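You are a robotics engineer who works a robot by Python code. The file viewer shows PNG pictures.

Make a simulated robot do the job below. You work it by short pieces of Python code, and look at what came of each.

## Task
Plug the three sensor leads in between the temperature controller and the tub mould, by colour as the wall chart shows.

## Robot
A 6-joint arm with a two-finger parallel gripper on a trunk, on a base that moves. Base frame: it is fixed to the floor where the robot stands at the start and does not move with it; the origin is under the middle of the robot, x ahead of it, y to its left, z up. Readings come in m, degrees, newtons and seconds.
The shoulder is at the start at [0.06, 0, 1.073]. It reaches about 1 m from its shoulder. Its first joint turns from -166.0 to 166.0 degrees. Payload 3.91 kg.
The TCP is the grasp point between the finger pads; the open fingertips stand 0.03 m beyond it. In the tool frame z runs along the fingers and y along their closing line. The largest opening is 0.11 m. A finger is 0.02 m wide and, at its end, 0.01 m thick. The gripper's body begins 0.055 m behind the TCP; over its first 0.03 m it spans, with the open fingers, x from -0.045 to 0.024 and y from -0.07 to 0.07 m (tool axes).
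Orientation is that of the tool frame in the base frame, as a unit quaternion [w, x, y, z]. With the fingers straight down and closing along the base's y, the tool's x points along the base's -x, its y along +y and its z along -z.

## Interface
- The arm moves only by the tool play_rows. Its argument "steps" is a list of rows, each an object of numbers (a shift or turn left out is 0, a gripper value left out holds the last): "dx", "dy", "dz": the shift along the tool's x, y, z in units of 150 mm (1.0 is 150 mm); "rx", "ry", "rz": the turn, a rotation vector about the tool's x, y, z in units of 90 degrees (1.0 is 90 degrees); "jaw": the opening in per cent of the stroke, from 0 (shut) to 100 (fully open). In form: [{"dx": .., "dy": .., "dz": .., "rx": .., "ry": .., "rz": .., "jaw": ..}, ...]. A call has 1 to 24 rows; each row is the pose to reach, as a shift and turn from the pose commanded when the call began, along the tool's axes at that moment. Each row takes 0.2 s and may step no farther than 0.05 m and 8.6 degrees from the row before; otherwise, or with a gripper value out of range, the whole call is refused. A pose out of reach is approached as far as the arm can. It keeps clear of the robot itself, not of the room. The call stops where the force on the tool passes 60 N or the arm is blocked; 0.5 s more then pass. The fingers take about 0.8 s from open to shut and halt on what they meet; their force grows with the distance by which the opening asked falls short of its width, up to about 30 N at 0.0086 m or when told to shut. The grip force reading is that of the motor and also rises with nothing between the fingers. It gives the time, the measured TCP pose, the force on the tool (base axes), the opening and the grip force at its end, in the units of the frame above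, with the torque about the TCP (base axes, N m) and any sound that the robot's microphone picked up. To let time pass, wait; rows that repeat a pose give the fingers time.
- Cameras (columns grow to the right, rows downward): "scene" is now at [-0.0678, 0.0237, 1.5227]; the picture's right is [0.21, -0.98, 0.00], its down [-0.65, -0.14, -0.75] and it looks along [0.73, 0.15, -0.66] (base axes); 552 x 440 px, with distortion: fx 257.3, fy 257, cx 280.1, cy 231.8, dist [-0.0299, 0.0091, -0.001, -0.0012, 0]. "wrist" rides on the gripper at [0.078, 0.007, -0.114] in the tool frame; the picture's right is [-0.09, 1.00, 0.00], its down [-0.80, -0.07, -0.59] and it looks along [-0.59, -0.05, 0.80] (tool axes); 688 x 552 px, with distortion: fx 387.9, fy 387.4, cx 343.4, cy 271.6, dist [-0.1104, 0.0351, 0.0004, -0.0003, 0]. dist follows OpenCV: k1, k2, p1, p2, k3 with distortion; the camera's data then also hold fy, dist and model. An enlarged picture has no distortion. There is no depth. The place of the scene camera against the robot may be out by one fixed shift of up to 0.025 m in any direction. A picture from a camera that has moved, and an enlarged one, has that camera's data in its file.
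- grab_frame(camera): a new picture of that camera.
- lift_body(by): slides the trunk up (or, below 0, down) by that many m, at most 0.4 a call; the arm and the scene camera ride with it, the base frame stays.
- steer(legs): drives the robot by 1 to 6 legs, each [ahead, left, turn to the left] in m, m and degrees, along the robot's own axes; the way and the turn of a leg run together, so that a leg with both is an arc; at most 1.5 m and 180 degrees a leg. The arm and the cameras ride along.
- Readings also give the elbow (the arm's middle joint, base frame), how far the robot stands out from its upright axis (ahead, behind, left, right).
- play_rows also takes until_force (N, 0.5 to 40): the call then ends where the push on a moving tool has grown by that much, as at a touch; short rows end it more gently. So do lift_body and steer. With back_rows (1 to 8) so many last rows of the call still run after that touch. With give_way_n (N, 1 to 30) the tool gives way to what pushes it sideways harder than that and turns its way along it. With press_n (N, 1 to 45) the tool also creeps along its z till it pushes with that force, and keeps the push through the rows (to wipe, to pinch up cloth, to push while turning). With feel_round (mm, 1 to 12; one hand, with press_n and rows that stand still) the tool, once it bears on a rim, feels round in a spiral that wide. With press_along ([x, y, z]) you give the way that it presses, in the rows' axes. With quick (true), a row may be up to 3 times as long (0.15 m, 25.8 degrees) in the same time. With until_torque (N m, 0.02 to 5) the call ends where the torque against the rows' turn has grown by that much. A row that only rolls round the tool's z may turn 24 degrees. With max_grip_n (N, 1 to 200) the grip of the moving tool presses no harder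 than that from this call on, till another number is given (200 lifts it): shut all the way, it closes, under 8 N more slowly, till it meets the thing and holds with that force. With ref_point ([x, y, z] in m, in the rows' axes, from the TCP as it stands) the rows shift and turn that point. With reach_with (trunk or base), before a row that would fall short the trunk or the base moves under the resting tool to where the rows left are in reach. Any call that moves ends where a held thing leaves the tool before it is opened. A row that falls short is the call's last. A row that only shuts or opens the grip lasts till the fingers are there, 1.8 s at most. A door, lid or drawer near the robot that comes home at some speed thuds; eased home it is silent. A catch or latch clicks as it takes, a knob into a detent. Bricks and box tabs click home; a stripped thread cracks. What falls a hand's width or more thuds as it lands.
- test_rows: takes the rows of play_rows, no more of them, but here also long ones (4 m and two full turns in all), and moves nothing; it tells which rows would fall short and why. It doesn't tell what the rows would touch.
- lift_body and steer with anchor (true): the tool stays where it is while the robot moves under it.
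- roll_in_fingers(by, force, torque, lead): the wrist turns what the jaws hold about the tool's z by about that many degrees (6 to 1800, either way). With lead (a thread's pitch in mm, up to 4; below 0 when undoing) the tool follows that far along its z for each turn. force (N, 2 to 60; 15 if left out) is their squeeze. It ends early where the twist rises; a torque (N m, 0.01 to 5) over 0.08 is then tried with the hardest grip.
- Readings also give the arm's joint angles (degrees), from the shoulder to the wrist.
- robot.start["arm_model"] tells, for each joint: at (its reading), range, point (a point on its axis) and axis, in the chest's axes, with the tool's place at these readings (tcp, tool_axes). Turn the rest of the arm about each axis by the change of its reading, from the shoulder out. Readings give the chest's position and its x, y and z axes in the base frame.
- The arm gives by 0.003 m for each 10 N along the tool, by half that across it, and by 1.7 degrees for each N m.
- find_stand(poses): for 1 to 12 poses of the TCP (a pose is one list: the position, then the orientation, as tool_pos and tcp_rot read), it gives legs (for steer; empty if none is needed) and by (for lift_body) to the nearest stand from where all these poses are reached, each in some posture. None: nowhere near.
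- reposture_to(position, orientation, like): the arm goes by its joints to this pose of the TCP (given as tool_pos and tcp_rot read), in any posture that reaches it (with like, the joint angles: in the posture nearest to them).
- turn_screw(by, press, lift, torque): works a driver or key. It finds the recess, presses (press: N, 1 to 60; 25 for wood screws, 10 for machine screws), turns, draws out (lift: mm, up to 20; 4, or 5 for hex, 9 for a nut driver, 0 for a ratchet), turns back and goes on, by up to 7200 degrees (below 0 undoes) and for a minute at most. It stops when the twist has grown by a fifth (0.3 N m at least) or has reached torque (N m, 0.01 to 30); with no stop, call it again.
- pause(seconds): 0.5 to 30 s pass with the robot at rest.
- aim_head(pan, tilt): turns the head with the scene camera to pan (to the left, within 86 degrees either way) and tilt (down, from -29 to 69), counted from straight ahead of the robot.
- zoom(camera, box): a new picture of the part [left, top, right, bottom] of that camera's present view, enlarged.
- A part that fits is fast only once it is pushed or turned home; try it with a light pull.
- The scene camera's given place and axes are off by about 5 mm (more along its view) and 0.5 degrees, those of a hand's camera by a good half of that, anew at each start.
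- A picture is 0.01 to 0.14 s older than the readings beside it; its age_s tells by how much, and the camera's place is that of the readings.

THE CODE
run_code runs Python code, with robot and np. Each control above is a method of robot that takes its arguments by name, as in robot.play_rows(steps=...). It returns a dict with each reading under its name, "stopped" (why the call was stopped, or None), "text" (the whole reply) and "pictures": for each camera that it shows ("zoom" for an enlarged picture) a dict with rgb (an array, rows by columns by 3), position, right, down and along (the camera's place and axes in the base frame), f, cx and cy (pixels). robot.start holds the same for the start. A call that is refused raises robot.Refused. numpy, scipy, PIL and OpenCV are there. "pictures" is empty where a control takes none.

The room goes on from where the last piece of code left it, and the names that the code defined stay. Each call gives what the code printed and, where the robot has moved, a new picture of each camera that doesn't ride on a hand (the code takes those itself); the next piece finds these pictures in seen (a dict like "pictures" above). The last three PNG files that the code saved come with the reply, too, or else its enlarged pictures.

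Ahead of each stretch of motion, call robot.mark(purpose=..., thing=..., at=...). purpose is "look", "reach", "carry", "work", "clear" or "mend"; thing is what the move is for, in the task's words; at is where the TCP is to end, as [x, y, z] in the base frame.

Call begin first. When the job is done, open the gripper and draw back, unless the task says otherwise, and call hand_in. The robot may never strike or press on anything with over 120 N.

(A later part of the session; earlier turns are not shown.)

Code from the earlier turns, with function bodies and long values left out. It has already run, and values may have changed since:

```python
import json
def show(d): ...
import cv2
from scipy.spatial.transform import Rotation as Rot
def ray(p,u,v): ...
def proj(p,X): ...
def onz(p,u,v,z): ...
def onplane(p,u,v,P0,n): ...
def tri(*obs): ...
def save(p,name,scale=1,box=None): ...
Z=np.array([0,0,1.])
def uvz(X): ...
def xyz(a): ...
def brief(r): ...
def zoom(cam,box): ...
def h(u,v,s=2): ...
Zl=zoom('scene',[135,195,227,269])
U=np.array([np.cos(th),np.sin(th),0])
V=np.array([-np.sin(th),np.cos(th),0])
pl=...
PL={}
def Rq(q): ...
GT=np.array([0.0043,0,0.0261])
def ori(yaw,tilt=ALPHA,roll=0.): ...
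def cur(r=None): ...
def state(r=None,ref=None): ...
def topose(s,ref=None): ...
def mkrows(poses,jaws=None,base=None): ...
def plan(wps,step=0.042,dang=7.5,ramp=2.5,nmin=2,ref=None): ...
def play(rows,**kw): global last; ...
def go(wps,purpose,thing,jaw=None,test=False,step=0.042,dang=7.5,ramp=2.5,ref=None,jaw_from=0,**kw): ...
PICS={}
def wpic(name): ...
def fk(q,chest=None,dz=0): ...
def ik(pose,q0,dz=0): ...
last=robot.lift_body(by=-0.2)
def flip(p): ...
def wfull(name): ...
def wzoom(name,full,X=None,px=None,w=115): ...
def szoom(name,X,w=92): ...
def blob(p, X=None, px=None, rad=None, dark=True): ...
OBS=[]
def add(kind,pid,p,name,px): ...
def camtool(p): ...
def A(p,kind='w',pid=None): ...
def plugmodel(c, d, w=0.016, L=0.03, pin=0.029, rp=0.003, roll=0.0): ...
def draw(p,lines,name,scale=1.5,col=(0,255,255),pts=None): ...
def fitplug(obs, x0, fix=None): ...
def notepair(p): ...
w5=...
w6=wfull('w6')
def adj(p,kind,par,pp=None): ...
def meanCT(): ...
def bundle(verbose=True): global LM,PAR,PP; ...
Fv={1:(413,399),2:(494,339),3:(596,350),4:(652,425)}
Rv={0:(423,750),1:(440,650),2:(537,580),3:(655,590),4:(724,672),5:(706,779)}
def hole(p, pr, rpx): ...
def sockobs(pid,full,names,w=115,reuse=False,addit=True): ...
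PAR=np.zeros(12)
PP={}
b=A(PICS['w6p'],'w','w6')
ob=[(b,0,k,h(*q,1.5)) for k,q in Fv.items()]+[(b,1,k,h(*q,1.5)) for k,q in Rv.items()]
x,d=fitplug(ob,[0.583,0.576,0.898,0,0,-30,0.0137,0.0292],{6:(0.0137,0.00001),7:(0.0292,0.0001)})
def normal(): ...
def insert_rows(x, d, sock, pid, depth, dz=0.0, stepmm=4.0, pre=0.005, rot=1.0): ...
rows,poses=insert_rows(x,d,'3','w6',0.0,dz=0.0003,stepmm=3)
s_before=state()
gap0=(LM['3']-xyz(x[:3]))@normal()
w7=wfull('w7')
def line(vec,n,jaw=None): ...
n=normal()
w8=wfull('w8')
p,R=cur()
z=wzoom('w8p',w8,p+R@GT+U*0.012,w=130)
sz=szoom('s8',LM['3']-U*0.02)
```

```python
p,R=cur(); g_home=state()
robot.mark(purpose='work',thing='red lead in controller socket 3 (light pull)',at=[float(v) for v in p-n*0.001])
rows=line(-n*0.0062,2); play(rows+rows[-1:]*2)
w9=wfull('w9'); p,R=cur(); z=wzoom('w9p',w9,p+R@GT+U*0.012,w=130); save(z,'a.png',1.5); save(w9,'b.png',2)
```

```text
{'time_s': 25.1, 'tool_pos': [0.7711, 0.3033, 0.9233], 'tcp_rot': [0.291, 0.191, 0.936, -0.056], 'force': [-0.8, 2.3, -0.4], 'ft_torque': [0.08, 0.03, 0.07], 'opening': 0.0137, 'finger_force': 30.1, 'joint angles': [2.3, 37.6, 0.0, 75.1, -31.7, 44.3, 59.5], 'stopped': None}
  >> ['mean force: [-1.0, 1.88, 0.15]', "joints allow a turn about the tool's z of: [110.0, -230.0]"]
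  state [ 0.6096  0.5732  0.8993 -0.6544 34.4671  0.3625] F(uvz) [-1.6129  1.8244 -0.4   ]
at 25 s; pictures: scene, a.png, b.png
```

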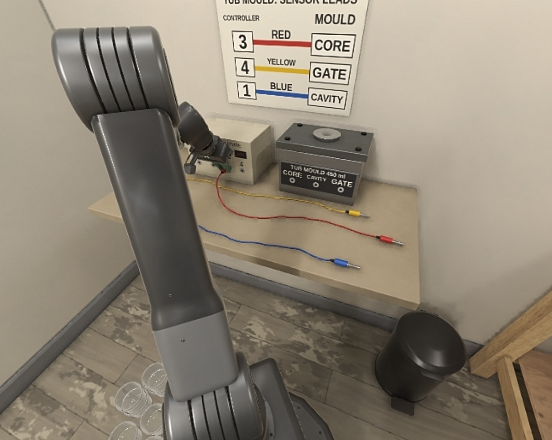

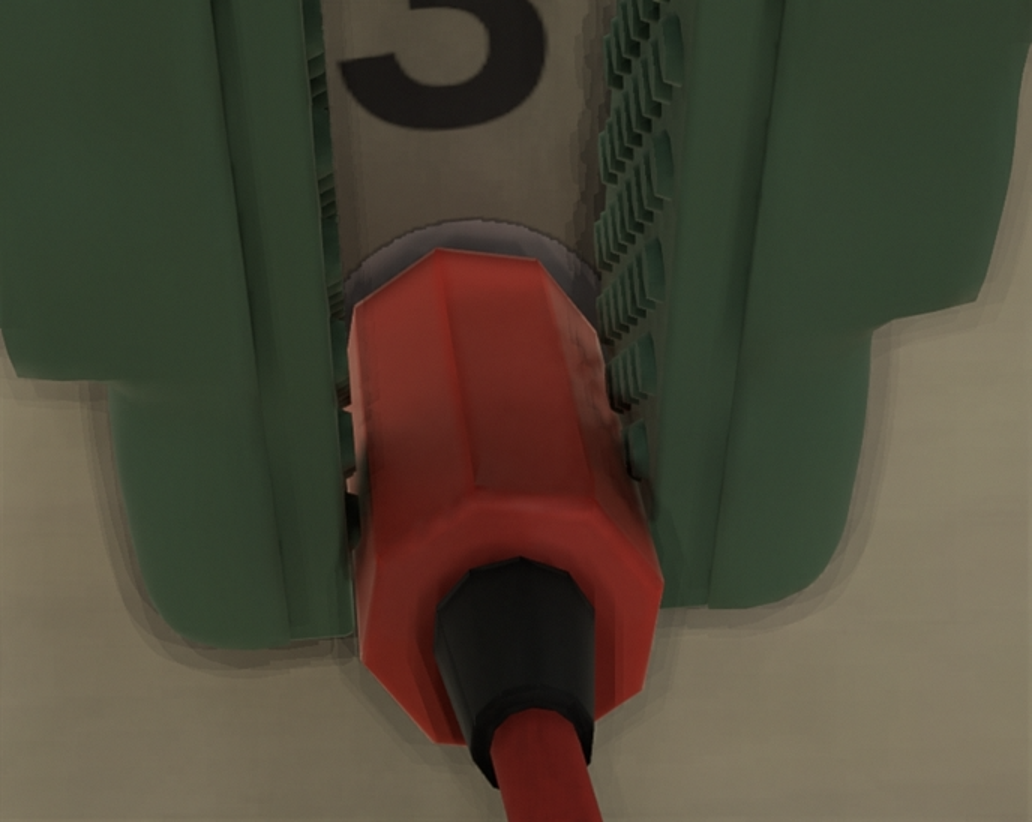

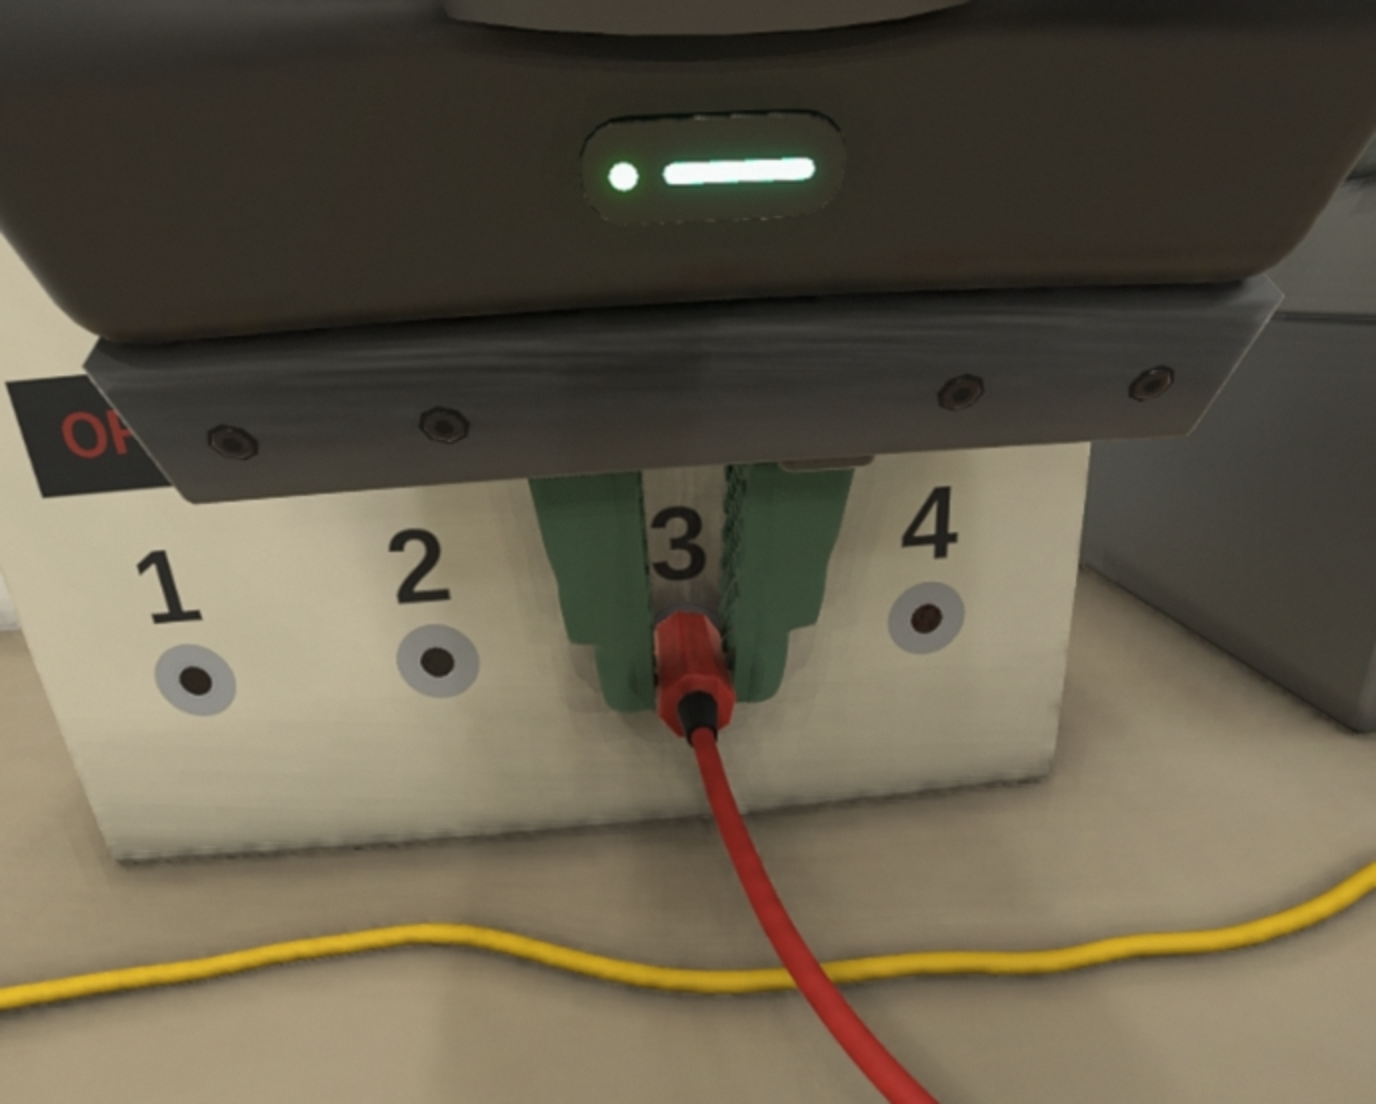

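```python
def meanF(r=None):
    r=r or last
    for l in r['text'].split('\n'):
        if l.startswith('mean force'): return uvz(json.loads(l.split(':')[1]))
    return uvz(r['force'])
rows=line(-n*0.0025,1); play(rows*3); print('pull',meanF(), 'moved',state()[0]-g_home[0])
o=sockobs('w9',w9,[]) 
s1a=A(Zl,'s','s1'); 
for nme,(p_,*pts) in pl.items():
    X=[uvz(onz(A(p_,'s','s1'),*h(*q),0.8563)) for q in pts]; dd=X[0]-X[3]; dd/=np.linalg.norm(dd)
    PL[nme]=(X[3]+dd*0.040,np.degrees(np.arctan2(dd[1],dd[0]))); print(nme,'front',PL[nme],'len',np.linalg.norm(X[0]-X[3]))
if meanF()[0]>2 and state()[0]-g_home[0]>-0.0015:
    s=state(); robot.mark(purpose='clear',thing='red lead, left plug',at=[float(v) for v in cur()[0]-n*0.02+Z*0.025])
    p,R=cur(); play(mkrows([(p+n*0.0015,R),(p+n*0.0015,R),(p+n*0.001,R),(p-n*0.004+Z*0.005,R),(p-n*0.02+Z*0.025,R)],[18,28,30,30,30]))
    f,yaw=PL['yL']
    go([[0.545,0.63,0.95,25,35],[0.540,0.73,0.935,72,35],[0.555,f[1]-0.018,0.888,yaw,35]],'reach','yellow lead, left plug',jaw=73,jaw_from=4,step=0.035,dang=7.5)
    w10=wfull('w10'); notepair(w10); save(w10,'a.png',2)
    z=wzoom('w10p',w10,xyz(f),w=130); save(z,'b.png',1.5)
    sz=szoom('s10',LM['3']-U*0.02); save(sz,'c.png',2)
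```

```text
{'time_s': 25.8, 'tool_pos': [0.771, 0.3032, 0.9231], 'tcp_rot': [0.293, 0.191, 0.935, -0.056], 'force': [5.6, -0.9, -1.2], 'ft_torque': [-0.02, -0.08, 0.15], 'opening': 0.0137, 'finger_force': 29.7, 'joint angles': [2.3, 37.4, 0.0, 75.5, -32.2, 43.9, 60.0], 'stopped': None}
  >> ['mean force: [5.81, 0.79, -1.16]', "joints allow a turn about the tool's z of: [110.0, -230.0]"]
  state [ 0.6096  0.5731  0.8992 -0.6618 34.7149  0.413 ] F(uvz) [ 5.5227  1.2923 -1.2   ]
pull [ 5.0757  2.9356 -1.16  ] moved -4.0096498535757696e-05
yR front (array([0.5817, 0.128 , 0.8563]), np.float64(-89.07911244468502)) len 0.06926785866857234
rR front (array([0.4998, 0.0349, 0.8563]), np.float64(-92.44720376898914)) len 0.06973812169832262
bR front (array([0.3808, 0.1285, 0.8563]), np.float64(-89.78539898766203)) len 0.06945206463835253
yL front (array([0.5839, 0.7881, 0.8563]), np.float64(90.05247308034248)) len 0.07024663649910567
rL front (array([0.5344, 0.6941, 0.8563]), np.float64(87.65034865870075)) len 0.06990754859148297
bL front (array([0.3838, 0.7885, 0.8563]), np.float64(90.319832307809)) len 0.0710870121046524
{'time_s': 27.9, 'tool_pos': [0.7499, 0.3122, 0.9488], 'tcp_rot': [0.292, 0.194, 0.935, -0.057], 'force': [-0.2, -0.2, 0.1], 'ft_torque': [0.03, 0.01, 0.0], 'opening': 0.0327, 'finger_force': 0.1, 'joint angles': [0.7, 33.9, 0.0, 76.6, -31.6, 47.1, 60.3], 'stopped': None}
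  >> ["joints allow a turn about the tool's z of: [110.0, -230.0]"]
  state [ 0.5866  0.5734  0.9249 -1.0239 34.6078  0.3841] F(uvz) [-0.1092 -0.2609  0.1   ]
{'time_s': 31.3, 'tool_pos': [0.8009, 0.4924, 0.9125], 'tcp_rot': [0.248, -0.533, 0.792, 0.167], 'force': [-0.9, 0.0, 0.2], 'ft_torque': [-0.01, 0.0, -0.01], 'opening': 0.0806, 'finger_force': 0.1, 'joint angles': [1.8, 49.6, 0.0, 45.0, 28.8, 64.1, -57.3], 'stopped': None}
  >> ["joints allow a turn about the tool's z of: [230.0, -110.0]"]
  state [ 0.5541  0.7708  0.8886 90.1824 34.7801  0.0092] F(uvz) [-0.8327 -0.3415  0.2   ]
at 31 s; pictures: scene, a.png, b.png, c.png
```

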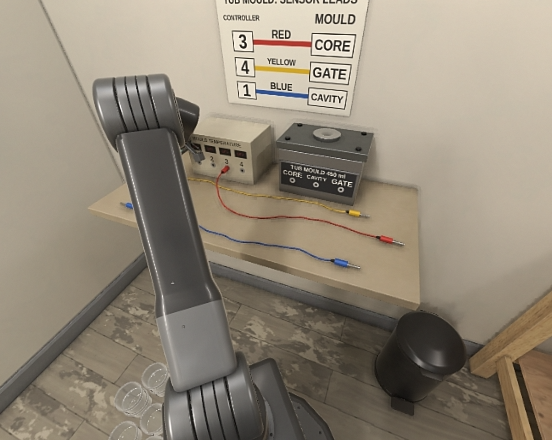

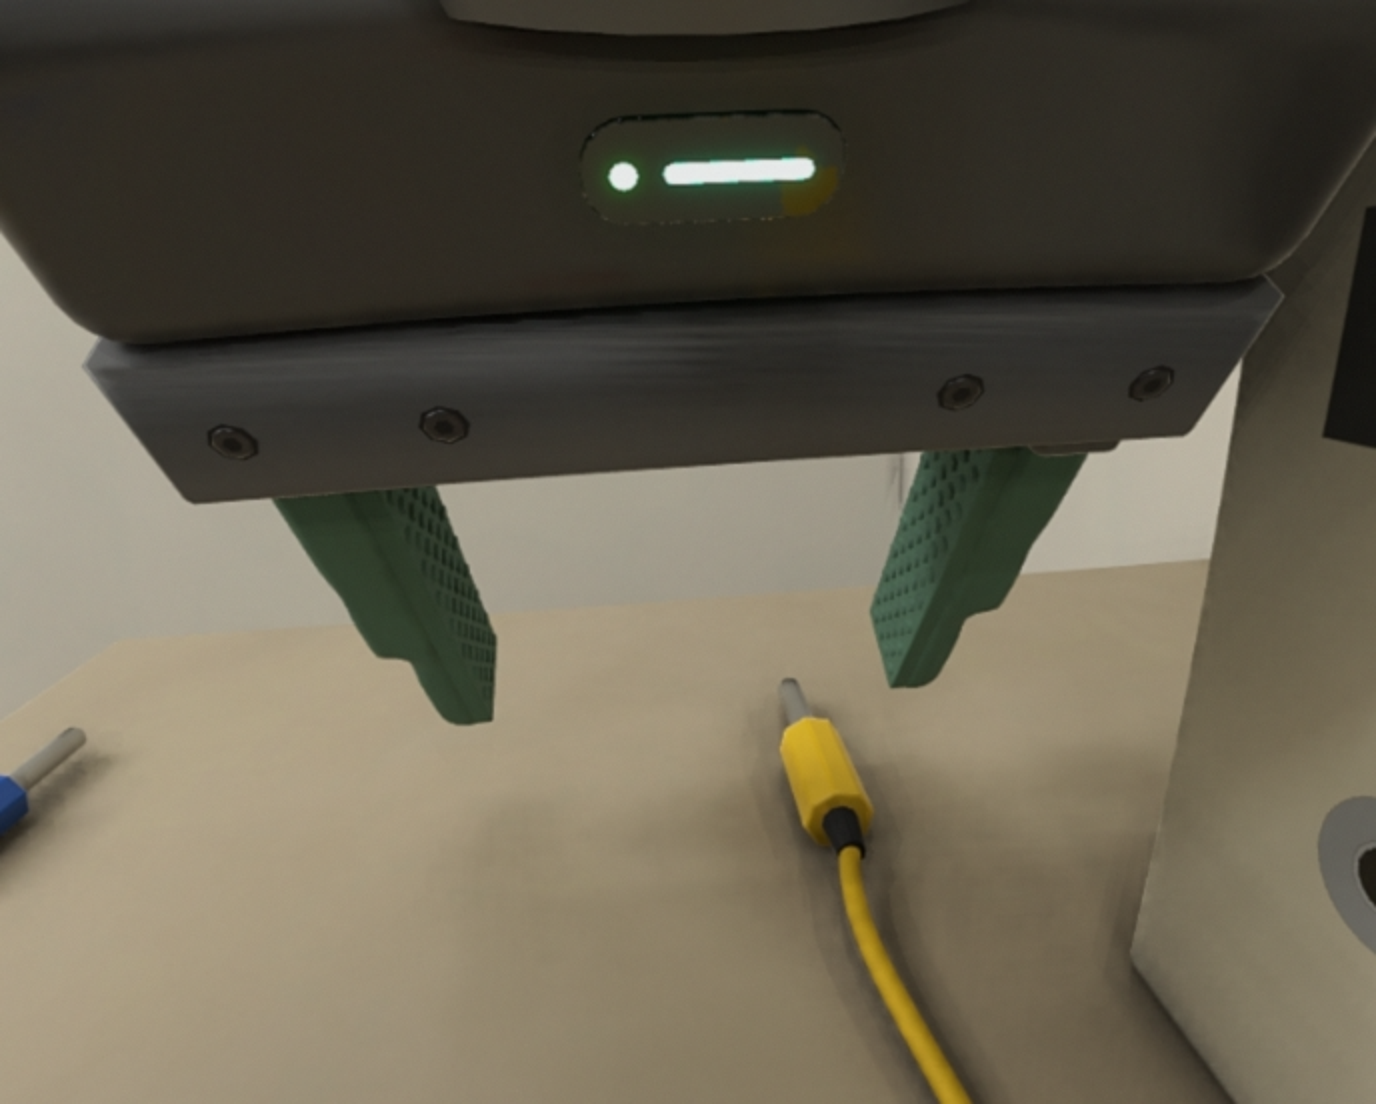

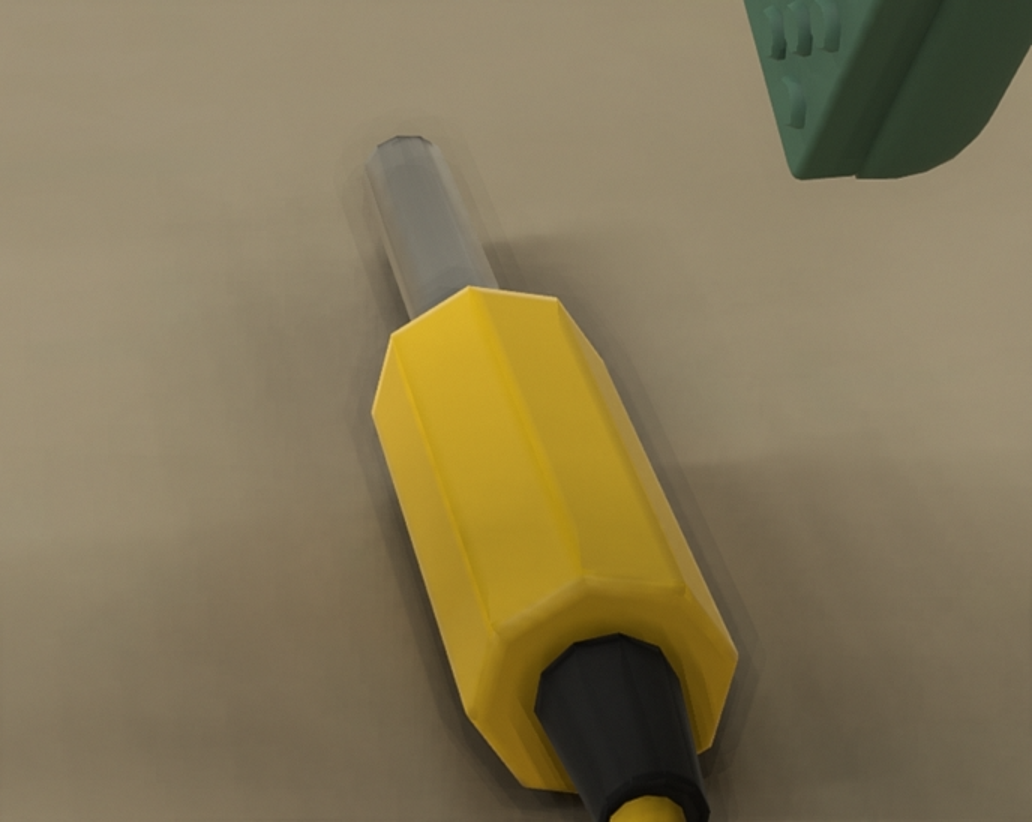

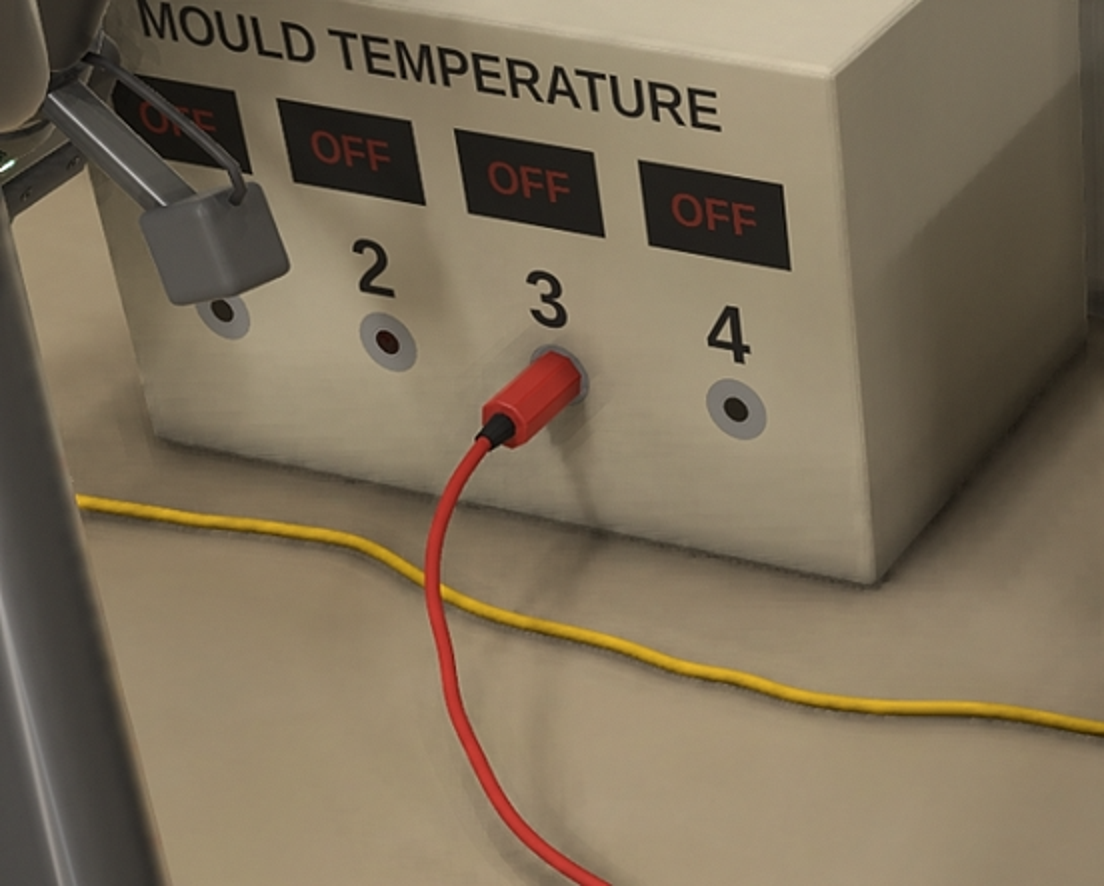

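```python
def fit_on(b,Fv,Rv,x0,fix,name='a.png'):
    ob=[(b,0,k,h(*q,1.5)) for k,q in Fv.items()]+[(b,1,k,h(*q,1.5)) for k,q in Rv.items()]
    x,d=fitplug(ob,x0,{6:(0.0137,0.00003),7:(0.0292,0.0001),**fix})
    draw(b,plugmodel(xyz(x[:3]),d,x[6],x[7],pin=0.030,roll=x[5]),name); return x,d
b=A(PICS['w10p'])
x,d=fit_on(b,{0:(372,413),1:(393,335),2:(470,287),3:(557,298),4:(603,361)},{0:(467,716),1:(497,630),2:(582,575),3:(686,587),4:(738,655),5:(710,748),7:(523,786)},[0.584,0.788,0.856,90,0,-30,0.0137,0.0292],{4:(0,0.2)})
print(uvz(onz(A(w10),*h(1131,957),0.8488)))
```

```text
fit [  0.5825   0.7878   0.8563  89.7338   0.1584 -31.4735   0.0137   0.0292] rms 0.9211128668291474
[0.6258 0.7217 0.8488]
at 31 s; pictures: a.png
```

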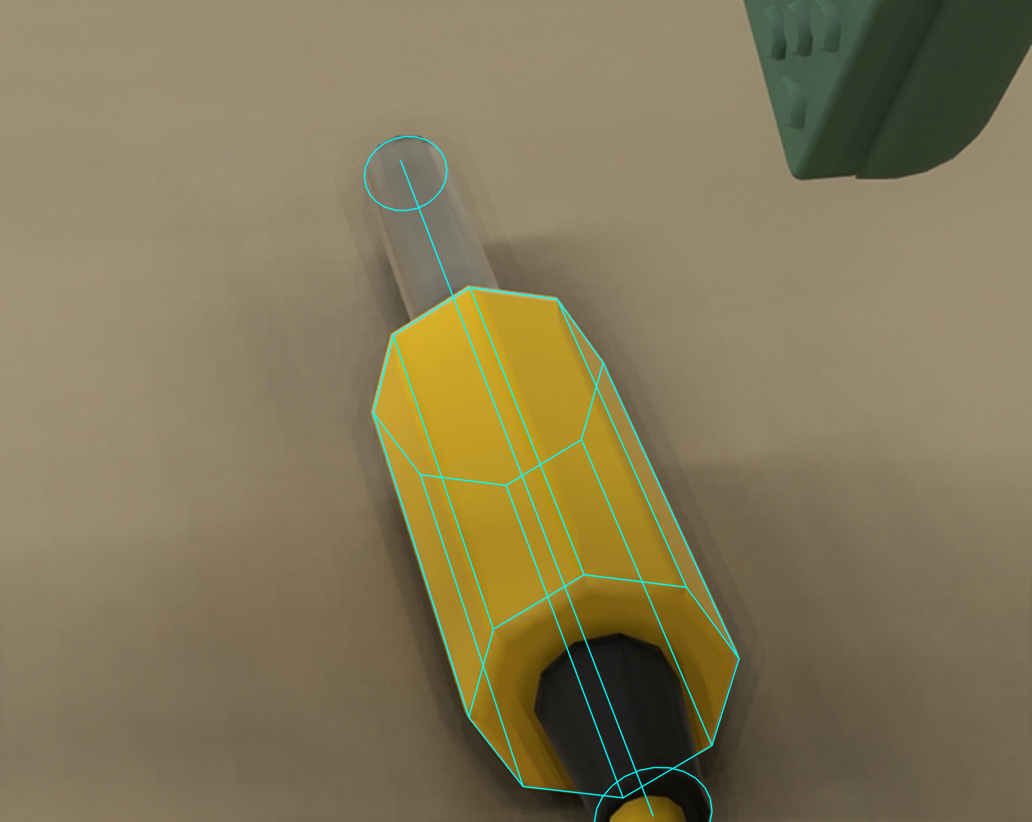

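```python
gy=[0.558,x[1]-0.0205]
S=plan([[gy[0],gy[1],0.872,x[3],35],[gy[0],gy[1],0.8564,x[3],35]],step=0.010,ramp=1.5)
poses=[topose(s) for s in S]
robot.mark(purpose='reach',thing='yellow lead, left plug',at=[float(v) for v in poses[-1][0]])
play(mkrows(poses,[70]*len(S)))
if np.linalg.norm(last['force'])<4:
    play([{'jaw':j} for j in (58,46,34,22,0)])
w11=wfull('w11'); notepair(w11); p,R=cur(); z=wzoom('w11p',w11,p+R@GT+V*0.008,w=130); save(z,'a.png',1.5); save(w11,'b.png',2)
```

```text
{'time_s': 32.5, 'tool_pos': [0.8041, 0.4866, 0.8801], 'tcp_rot': [0.251, -0.527, 0.794, 0.169], 'force': [-0.2, 1.2, 3.1], 'ft_torque': [0.03, -0.08, 0.0], 'opening': 0.0766, 'finger_force': 0.1, 'joint angles': [2.4, 51.1, 0.0, 47.2, 30.3, 60.8, -59.6], 'stopped': None}
  >> ["joints allow a turn about the tool's z of: [230.0, -110.0]"]
  state [ 0.5593  0.7669  0.8563 89.5162 35.2311  0.2188] F(uvz) [-0.6404  1.0344  3.1   ]
{'time_s': 34.5, 'tool_pos': [0.803, 0.4877, 0.8796], 'tcp_rot': [0.253, -0.529, 0.792, 0.169], 'force': [-0.9, -0.2, 2.9], 'ft_torque': [-0.01, 0.0, 0.0], 'opening': 0.0136, 'finger_force': 29.9, 'joint angles': [2.4, 51.1, 0.0, 47.4, 30.4, 60.6, -59.9], 'stopped': None}
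  >> ['mean force: [0.15, -0.24, 3.18]', "joints allow a turn about the tool's z of: [230.0, -110.0]"]
  state [ 0.5579  0.7676  0.8558 89.7806 35.4324  0.0013] F(uvz) [-0.7568 -0.5266  2.9   ]
at 35 s; pictures: scene, a.png, b.png
```

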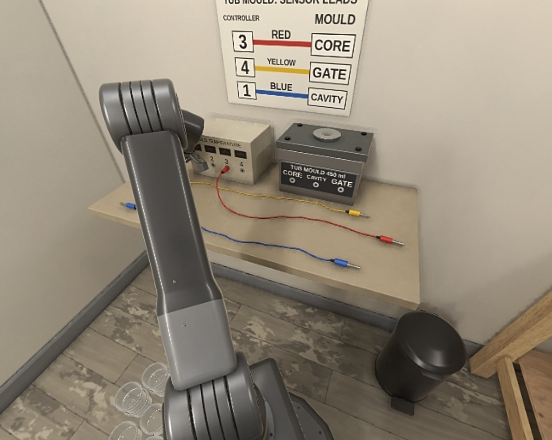

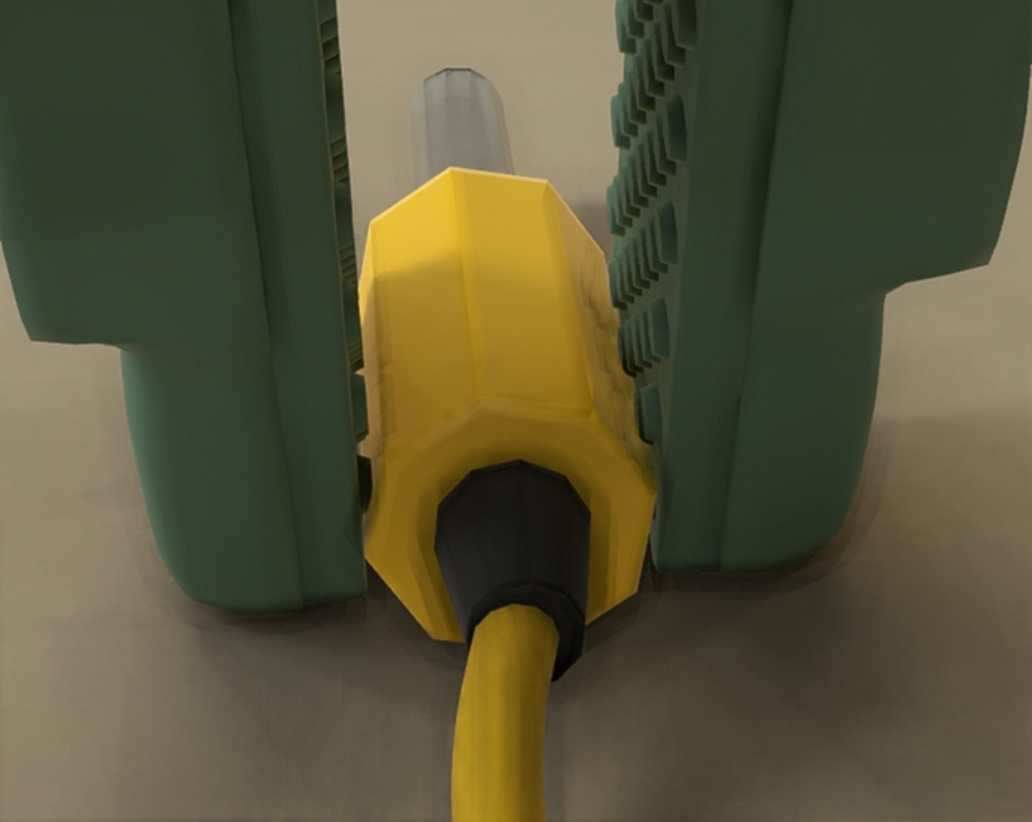

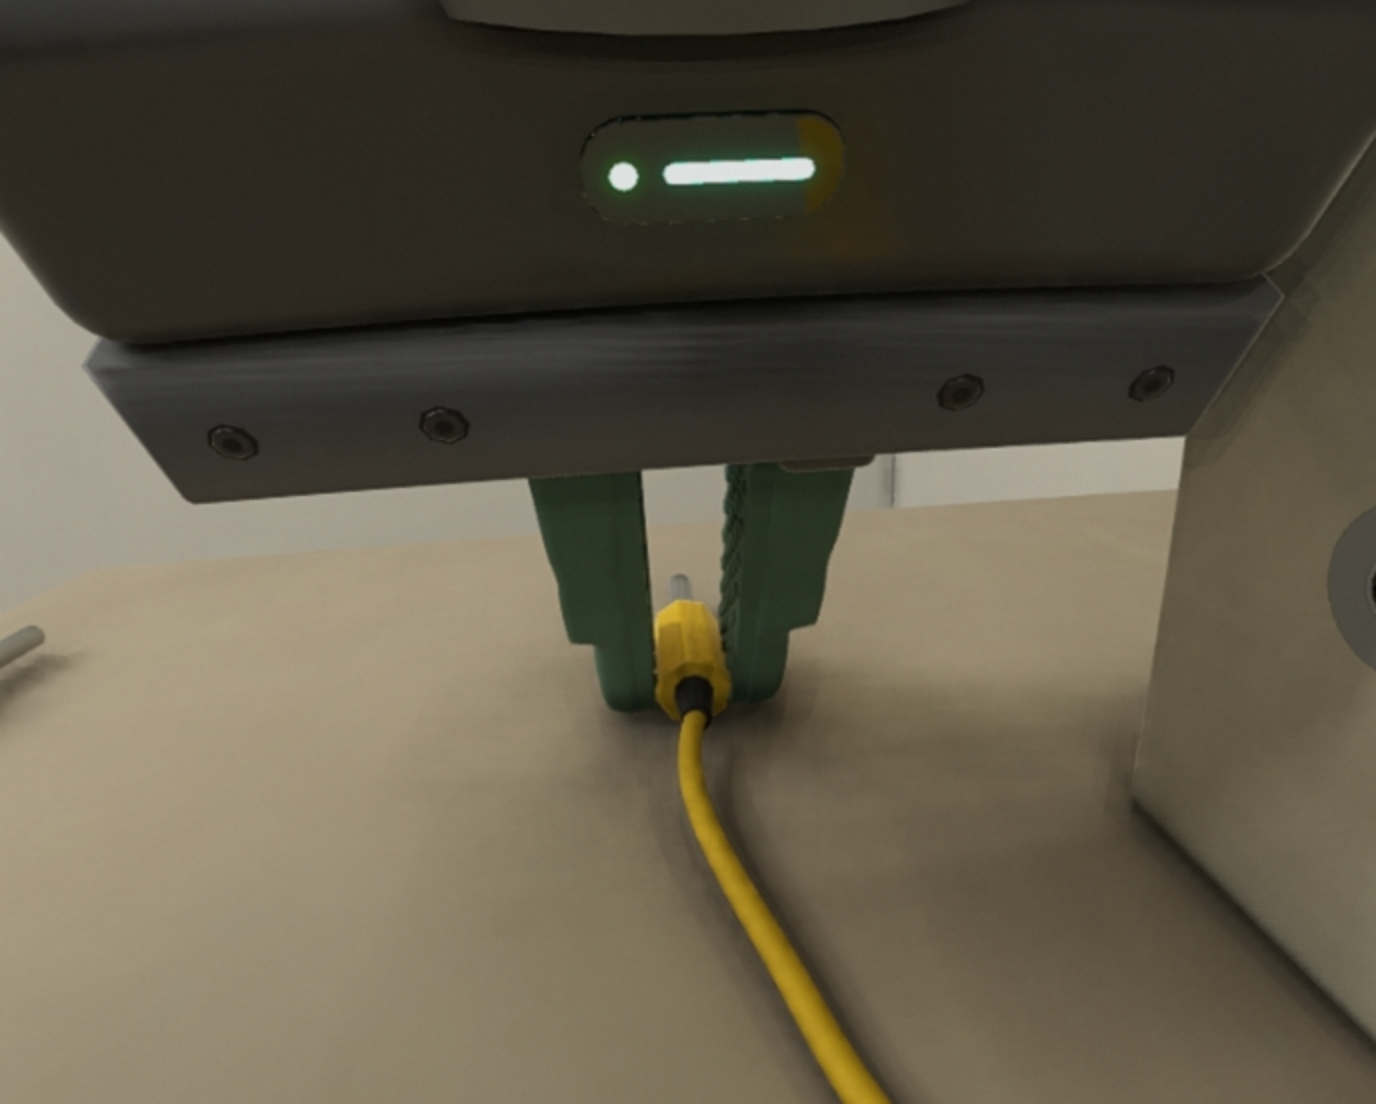

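```python
b=A(PICS['w11p'])
Fv={1:(371,222),2:(451,167),3:(547,181),4:(604,253)}; Rv={0:(365,556),3:(598,413),4:(657,492),5:(637,590),7:(433,639)}
x,d=fit_on(b,Fv,Rv,[0.558,0.788,0.856,90,0,-30,0.0137,0.0292],{},'c.png')
def inhand(x,d):
    p,R=cur(); fr=R.T@(xyz(x[:3])-p); dt=R.T@d
    f0=np.array([-np.cos(np.radians(35)),0,np.sin(np.radians(35))]); u0=np.array([-f0[2],0,f0[0]])
    e=fr-GT; print('front rel G: fwd %.4f left %.4f up %.4f; yaw %.2f pitch %.2f'%(e@f0,e[1],e@u0,np.degrees(np.arcsin(dt[1])),np.degrees(np.arcsin(dt@u0))))
    return e@f0,e[1],e@u0
e=inhand(x,d)
s4=uvz(LM['4'])
go([[0.552,0.762,0.885,85,35],[0.530,0.68,0.93,50,35],[0.530,0.58,0.935,15,35],[0.545,0.528,0.912,2,35],[s4[0]-e[0]-0.030-0.014,s4[1]-e[1],s4[2]-e[2],-0.5,35]],'carry','yellow lead, left plug',step=0.033,dang=7)
w12=wfull('w12'); notepair(w12); save(w12,'a.png',2)
p,R=cur(); z=wzoom('w12p',w12,p+R@GT+U*0.02,w=130); save(z,'b.png',1.5)
```

```text
fit [  0.5568   0.7886   0.8567  89.227    1.0815 -31.6053   0.0137   0.0292] rms 0.9964140767461828
front rel G: fwd 0.0210 left 0.0012 up 0.0007; yaw -0.55 pitch 0.65
{'time_s': 38.4, 'tool_pos': [0.7049, 0.2733, 0.9223], 'tcp_rot': [0.296, 0.191, 0.934, -0.062], 'force': [0.3, 0.3, -0.4], 'ft_torque': [-0.01, 0.0, 0.01], 'opening': 0.0135, 'finger_force': 30.1, 'joint angles': [3.6, 29.2, 0.0, 89.5, -36.1, 38.7, 63.8], 'stopped': None}
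  >> ["joints allow a turn about the tool's z of: [110.0, -230.0]"]
  state [ 0.56    0.5201  0.8985 -0.8648 35.2007 -0.1572] F(uvz) [ 0.1637  0.3914 -0.4   ]
at 38 s; pictures: scene, c.png, a.png, b.png
```

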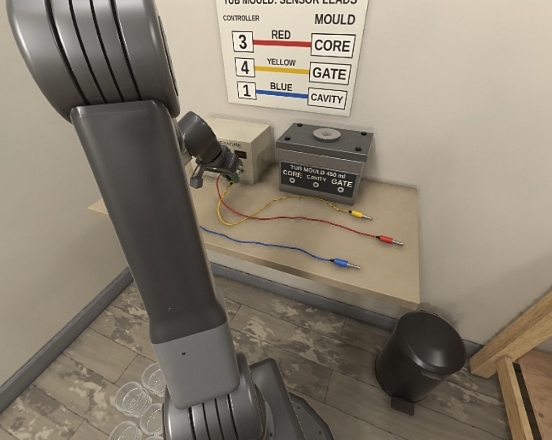

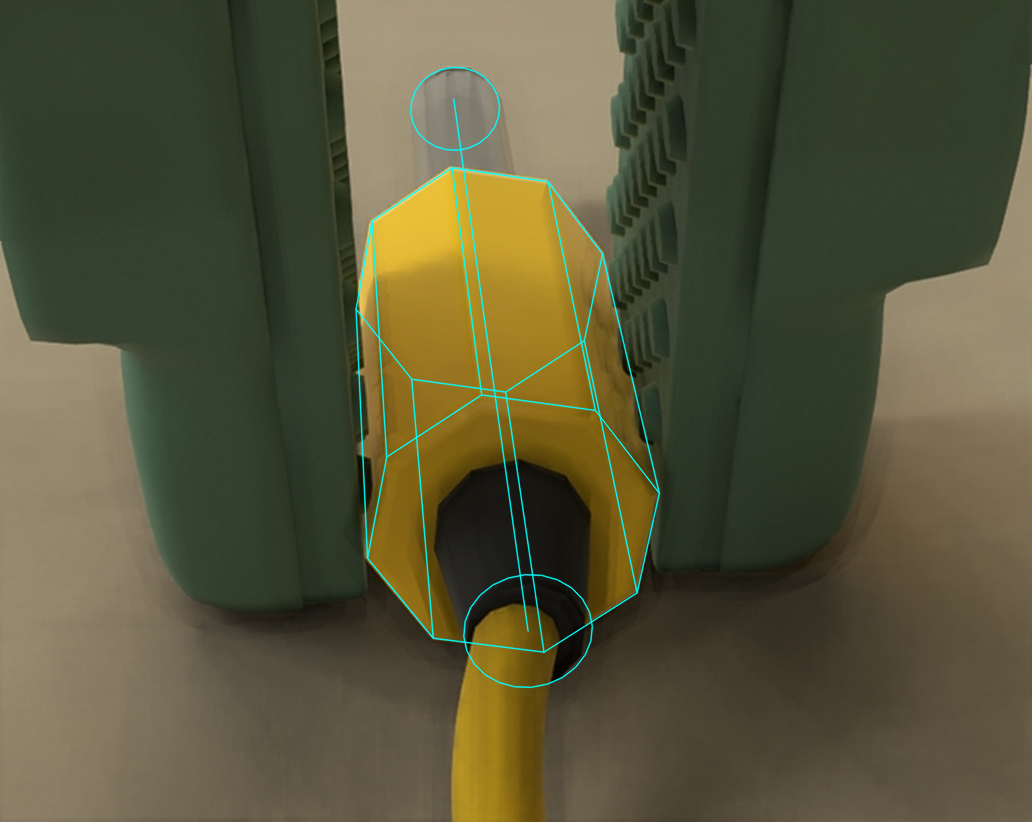

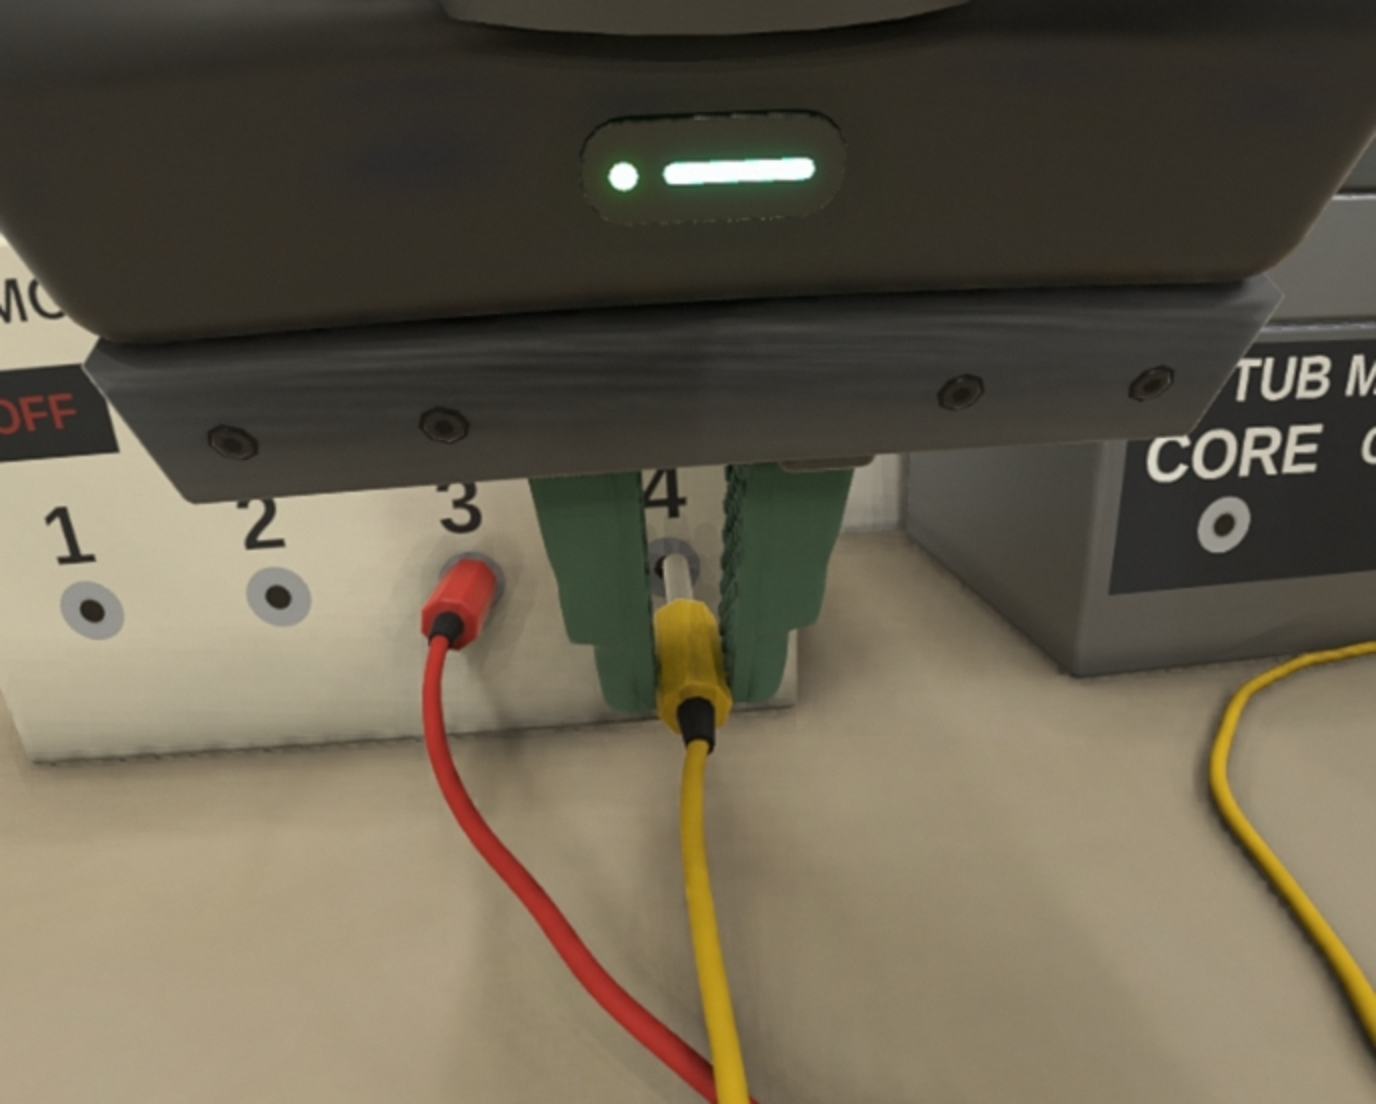

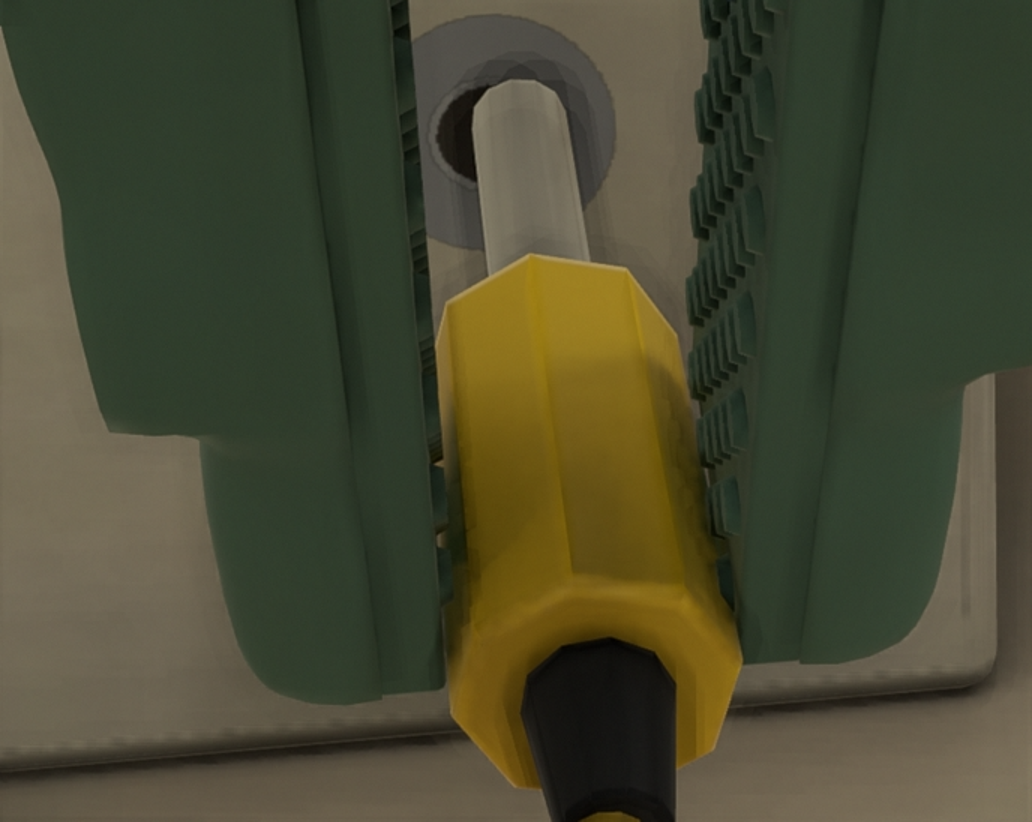

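```python
o=sockobs('w12',w12,['1','2','CORE']); bundle()
b=A(PICS['w12p'],'w','w12')
Fv={1:(447,303),2:(531,254),3:(628,268),4:(676,335)}; Rv={0:(451,711),2:(572,576),3:(683,587),4:(742,662),5:(714,751),7:(514,786)}
x,d=fit_on(b,Fv,Rv,[0.58,0.52,0.90,0,10,-30,0.0137,0.0292],{},'a.png')
print('tip-socket',uvz(xyz(x[:3])+d*0.03-LM['4']),(proj(b,LM['4'])+.5)*1.5); e=inhand(x,d)
sz=szoom('s12',LM['4']-U*0.05,w=92); draw(adj(sz,'s',PAR),plugmodel(xyz(x[:3]),d,x[6],x[7],pin=0.03,roll=x[5]),'b.png',2)
sz=szoom('s12b',xyz([0.5,0.35,0.86]),w=220); save(sz,'c.png',2)
```

```text
w12 1 got [283.5 274.1] dia mm [6.4  8.42] inl 0.97 off mm [1.06 0.36]
w12 2 got [360.8 274.3] dia mm [6.62 7.99] inl 0.97 off mm [0.86 0.36]
w12 CORE got [334.5 277.2] dia mm [6.11 8.01] inl 0.97 off mm [-0.07  0.25]
cost 14.8 200 wrist [-0.1048  0.1245 -0.4465] [0.2522 0.0407 0.1719] sd [0.5516 0.4758 0.4549] scene [11.0153  9.3225  9.3684] [ 0.0574 -0.2469  0.0602]
1 [0.625  0.6844 0.8995] [0.6 0.5 0.5]
2 [0.6248 0.6295 0.8995] [0.6 0.5 0.5]
3 [0.6246 0.5745 0.8995] [0.6 0.5 0.5]
4 [0.6244 0.5195 0.8995] [0.7 0.5 0.5]
CAVITY [0.6234 0.272  0.8995] [1.2 0.7 0.5]
CORE [0.6238 0.347  0.8995] [1.  0.6 0.5]
GATE [0.6231 0.197  0.8995] [1.5 0.8 0.5]
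rLboot [0.5326 0.654  0.8566] [0.7 0.4 0.7]
fit [  0.5807   0.5183   0.9005  -0.7248  11.0422 -29.84     0.0137   0.0292] rms 1.012790148855026
tip-socket [-0.0142 -0.0016  0.0067] [[488.9514 134.4978]]
front rel G: fwd 0.0208 left -0.0015 up 0.0020; yaw 0.11 pitch 10.84
at 38 s; pictures: a.png, b.png, c.png
```

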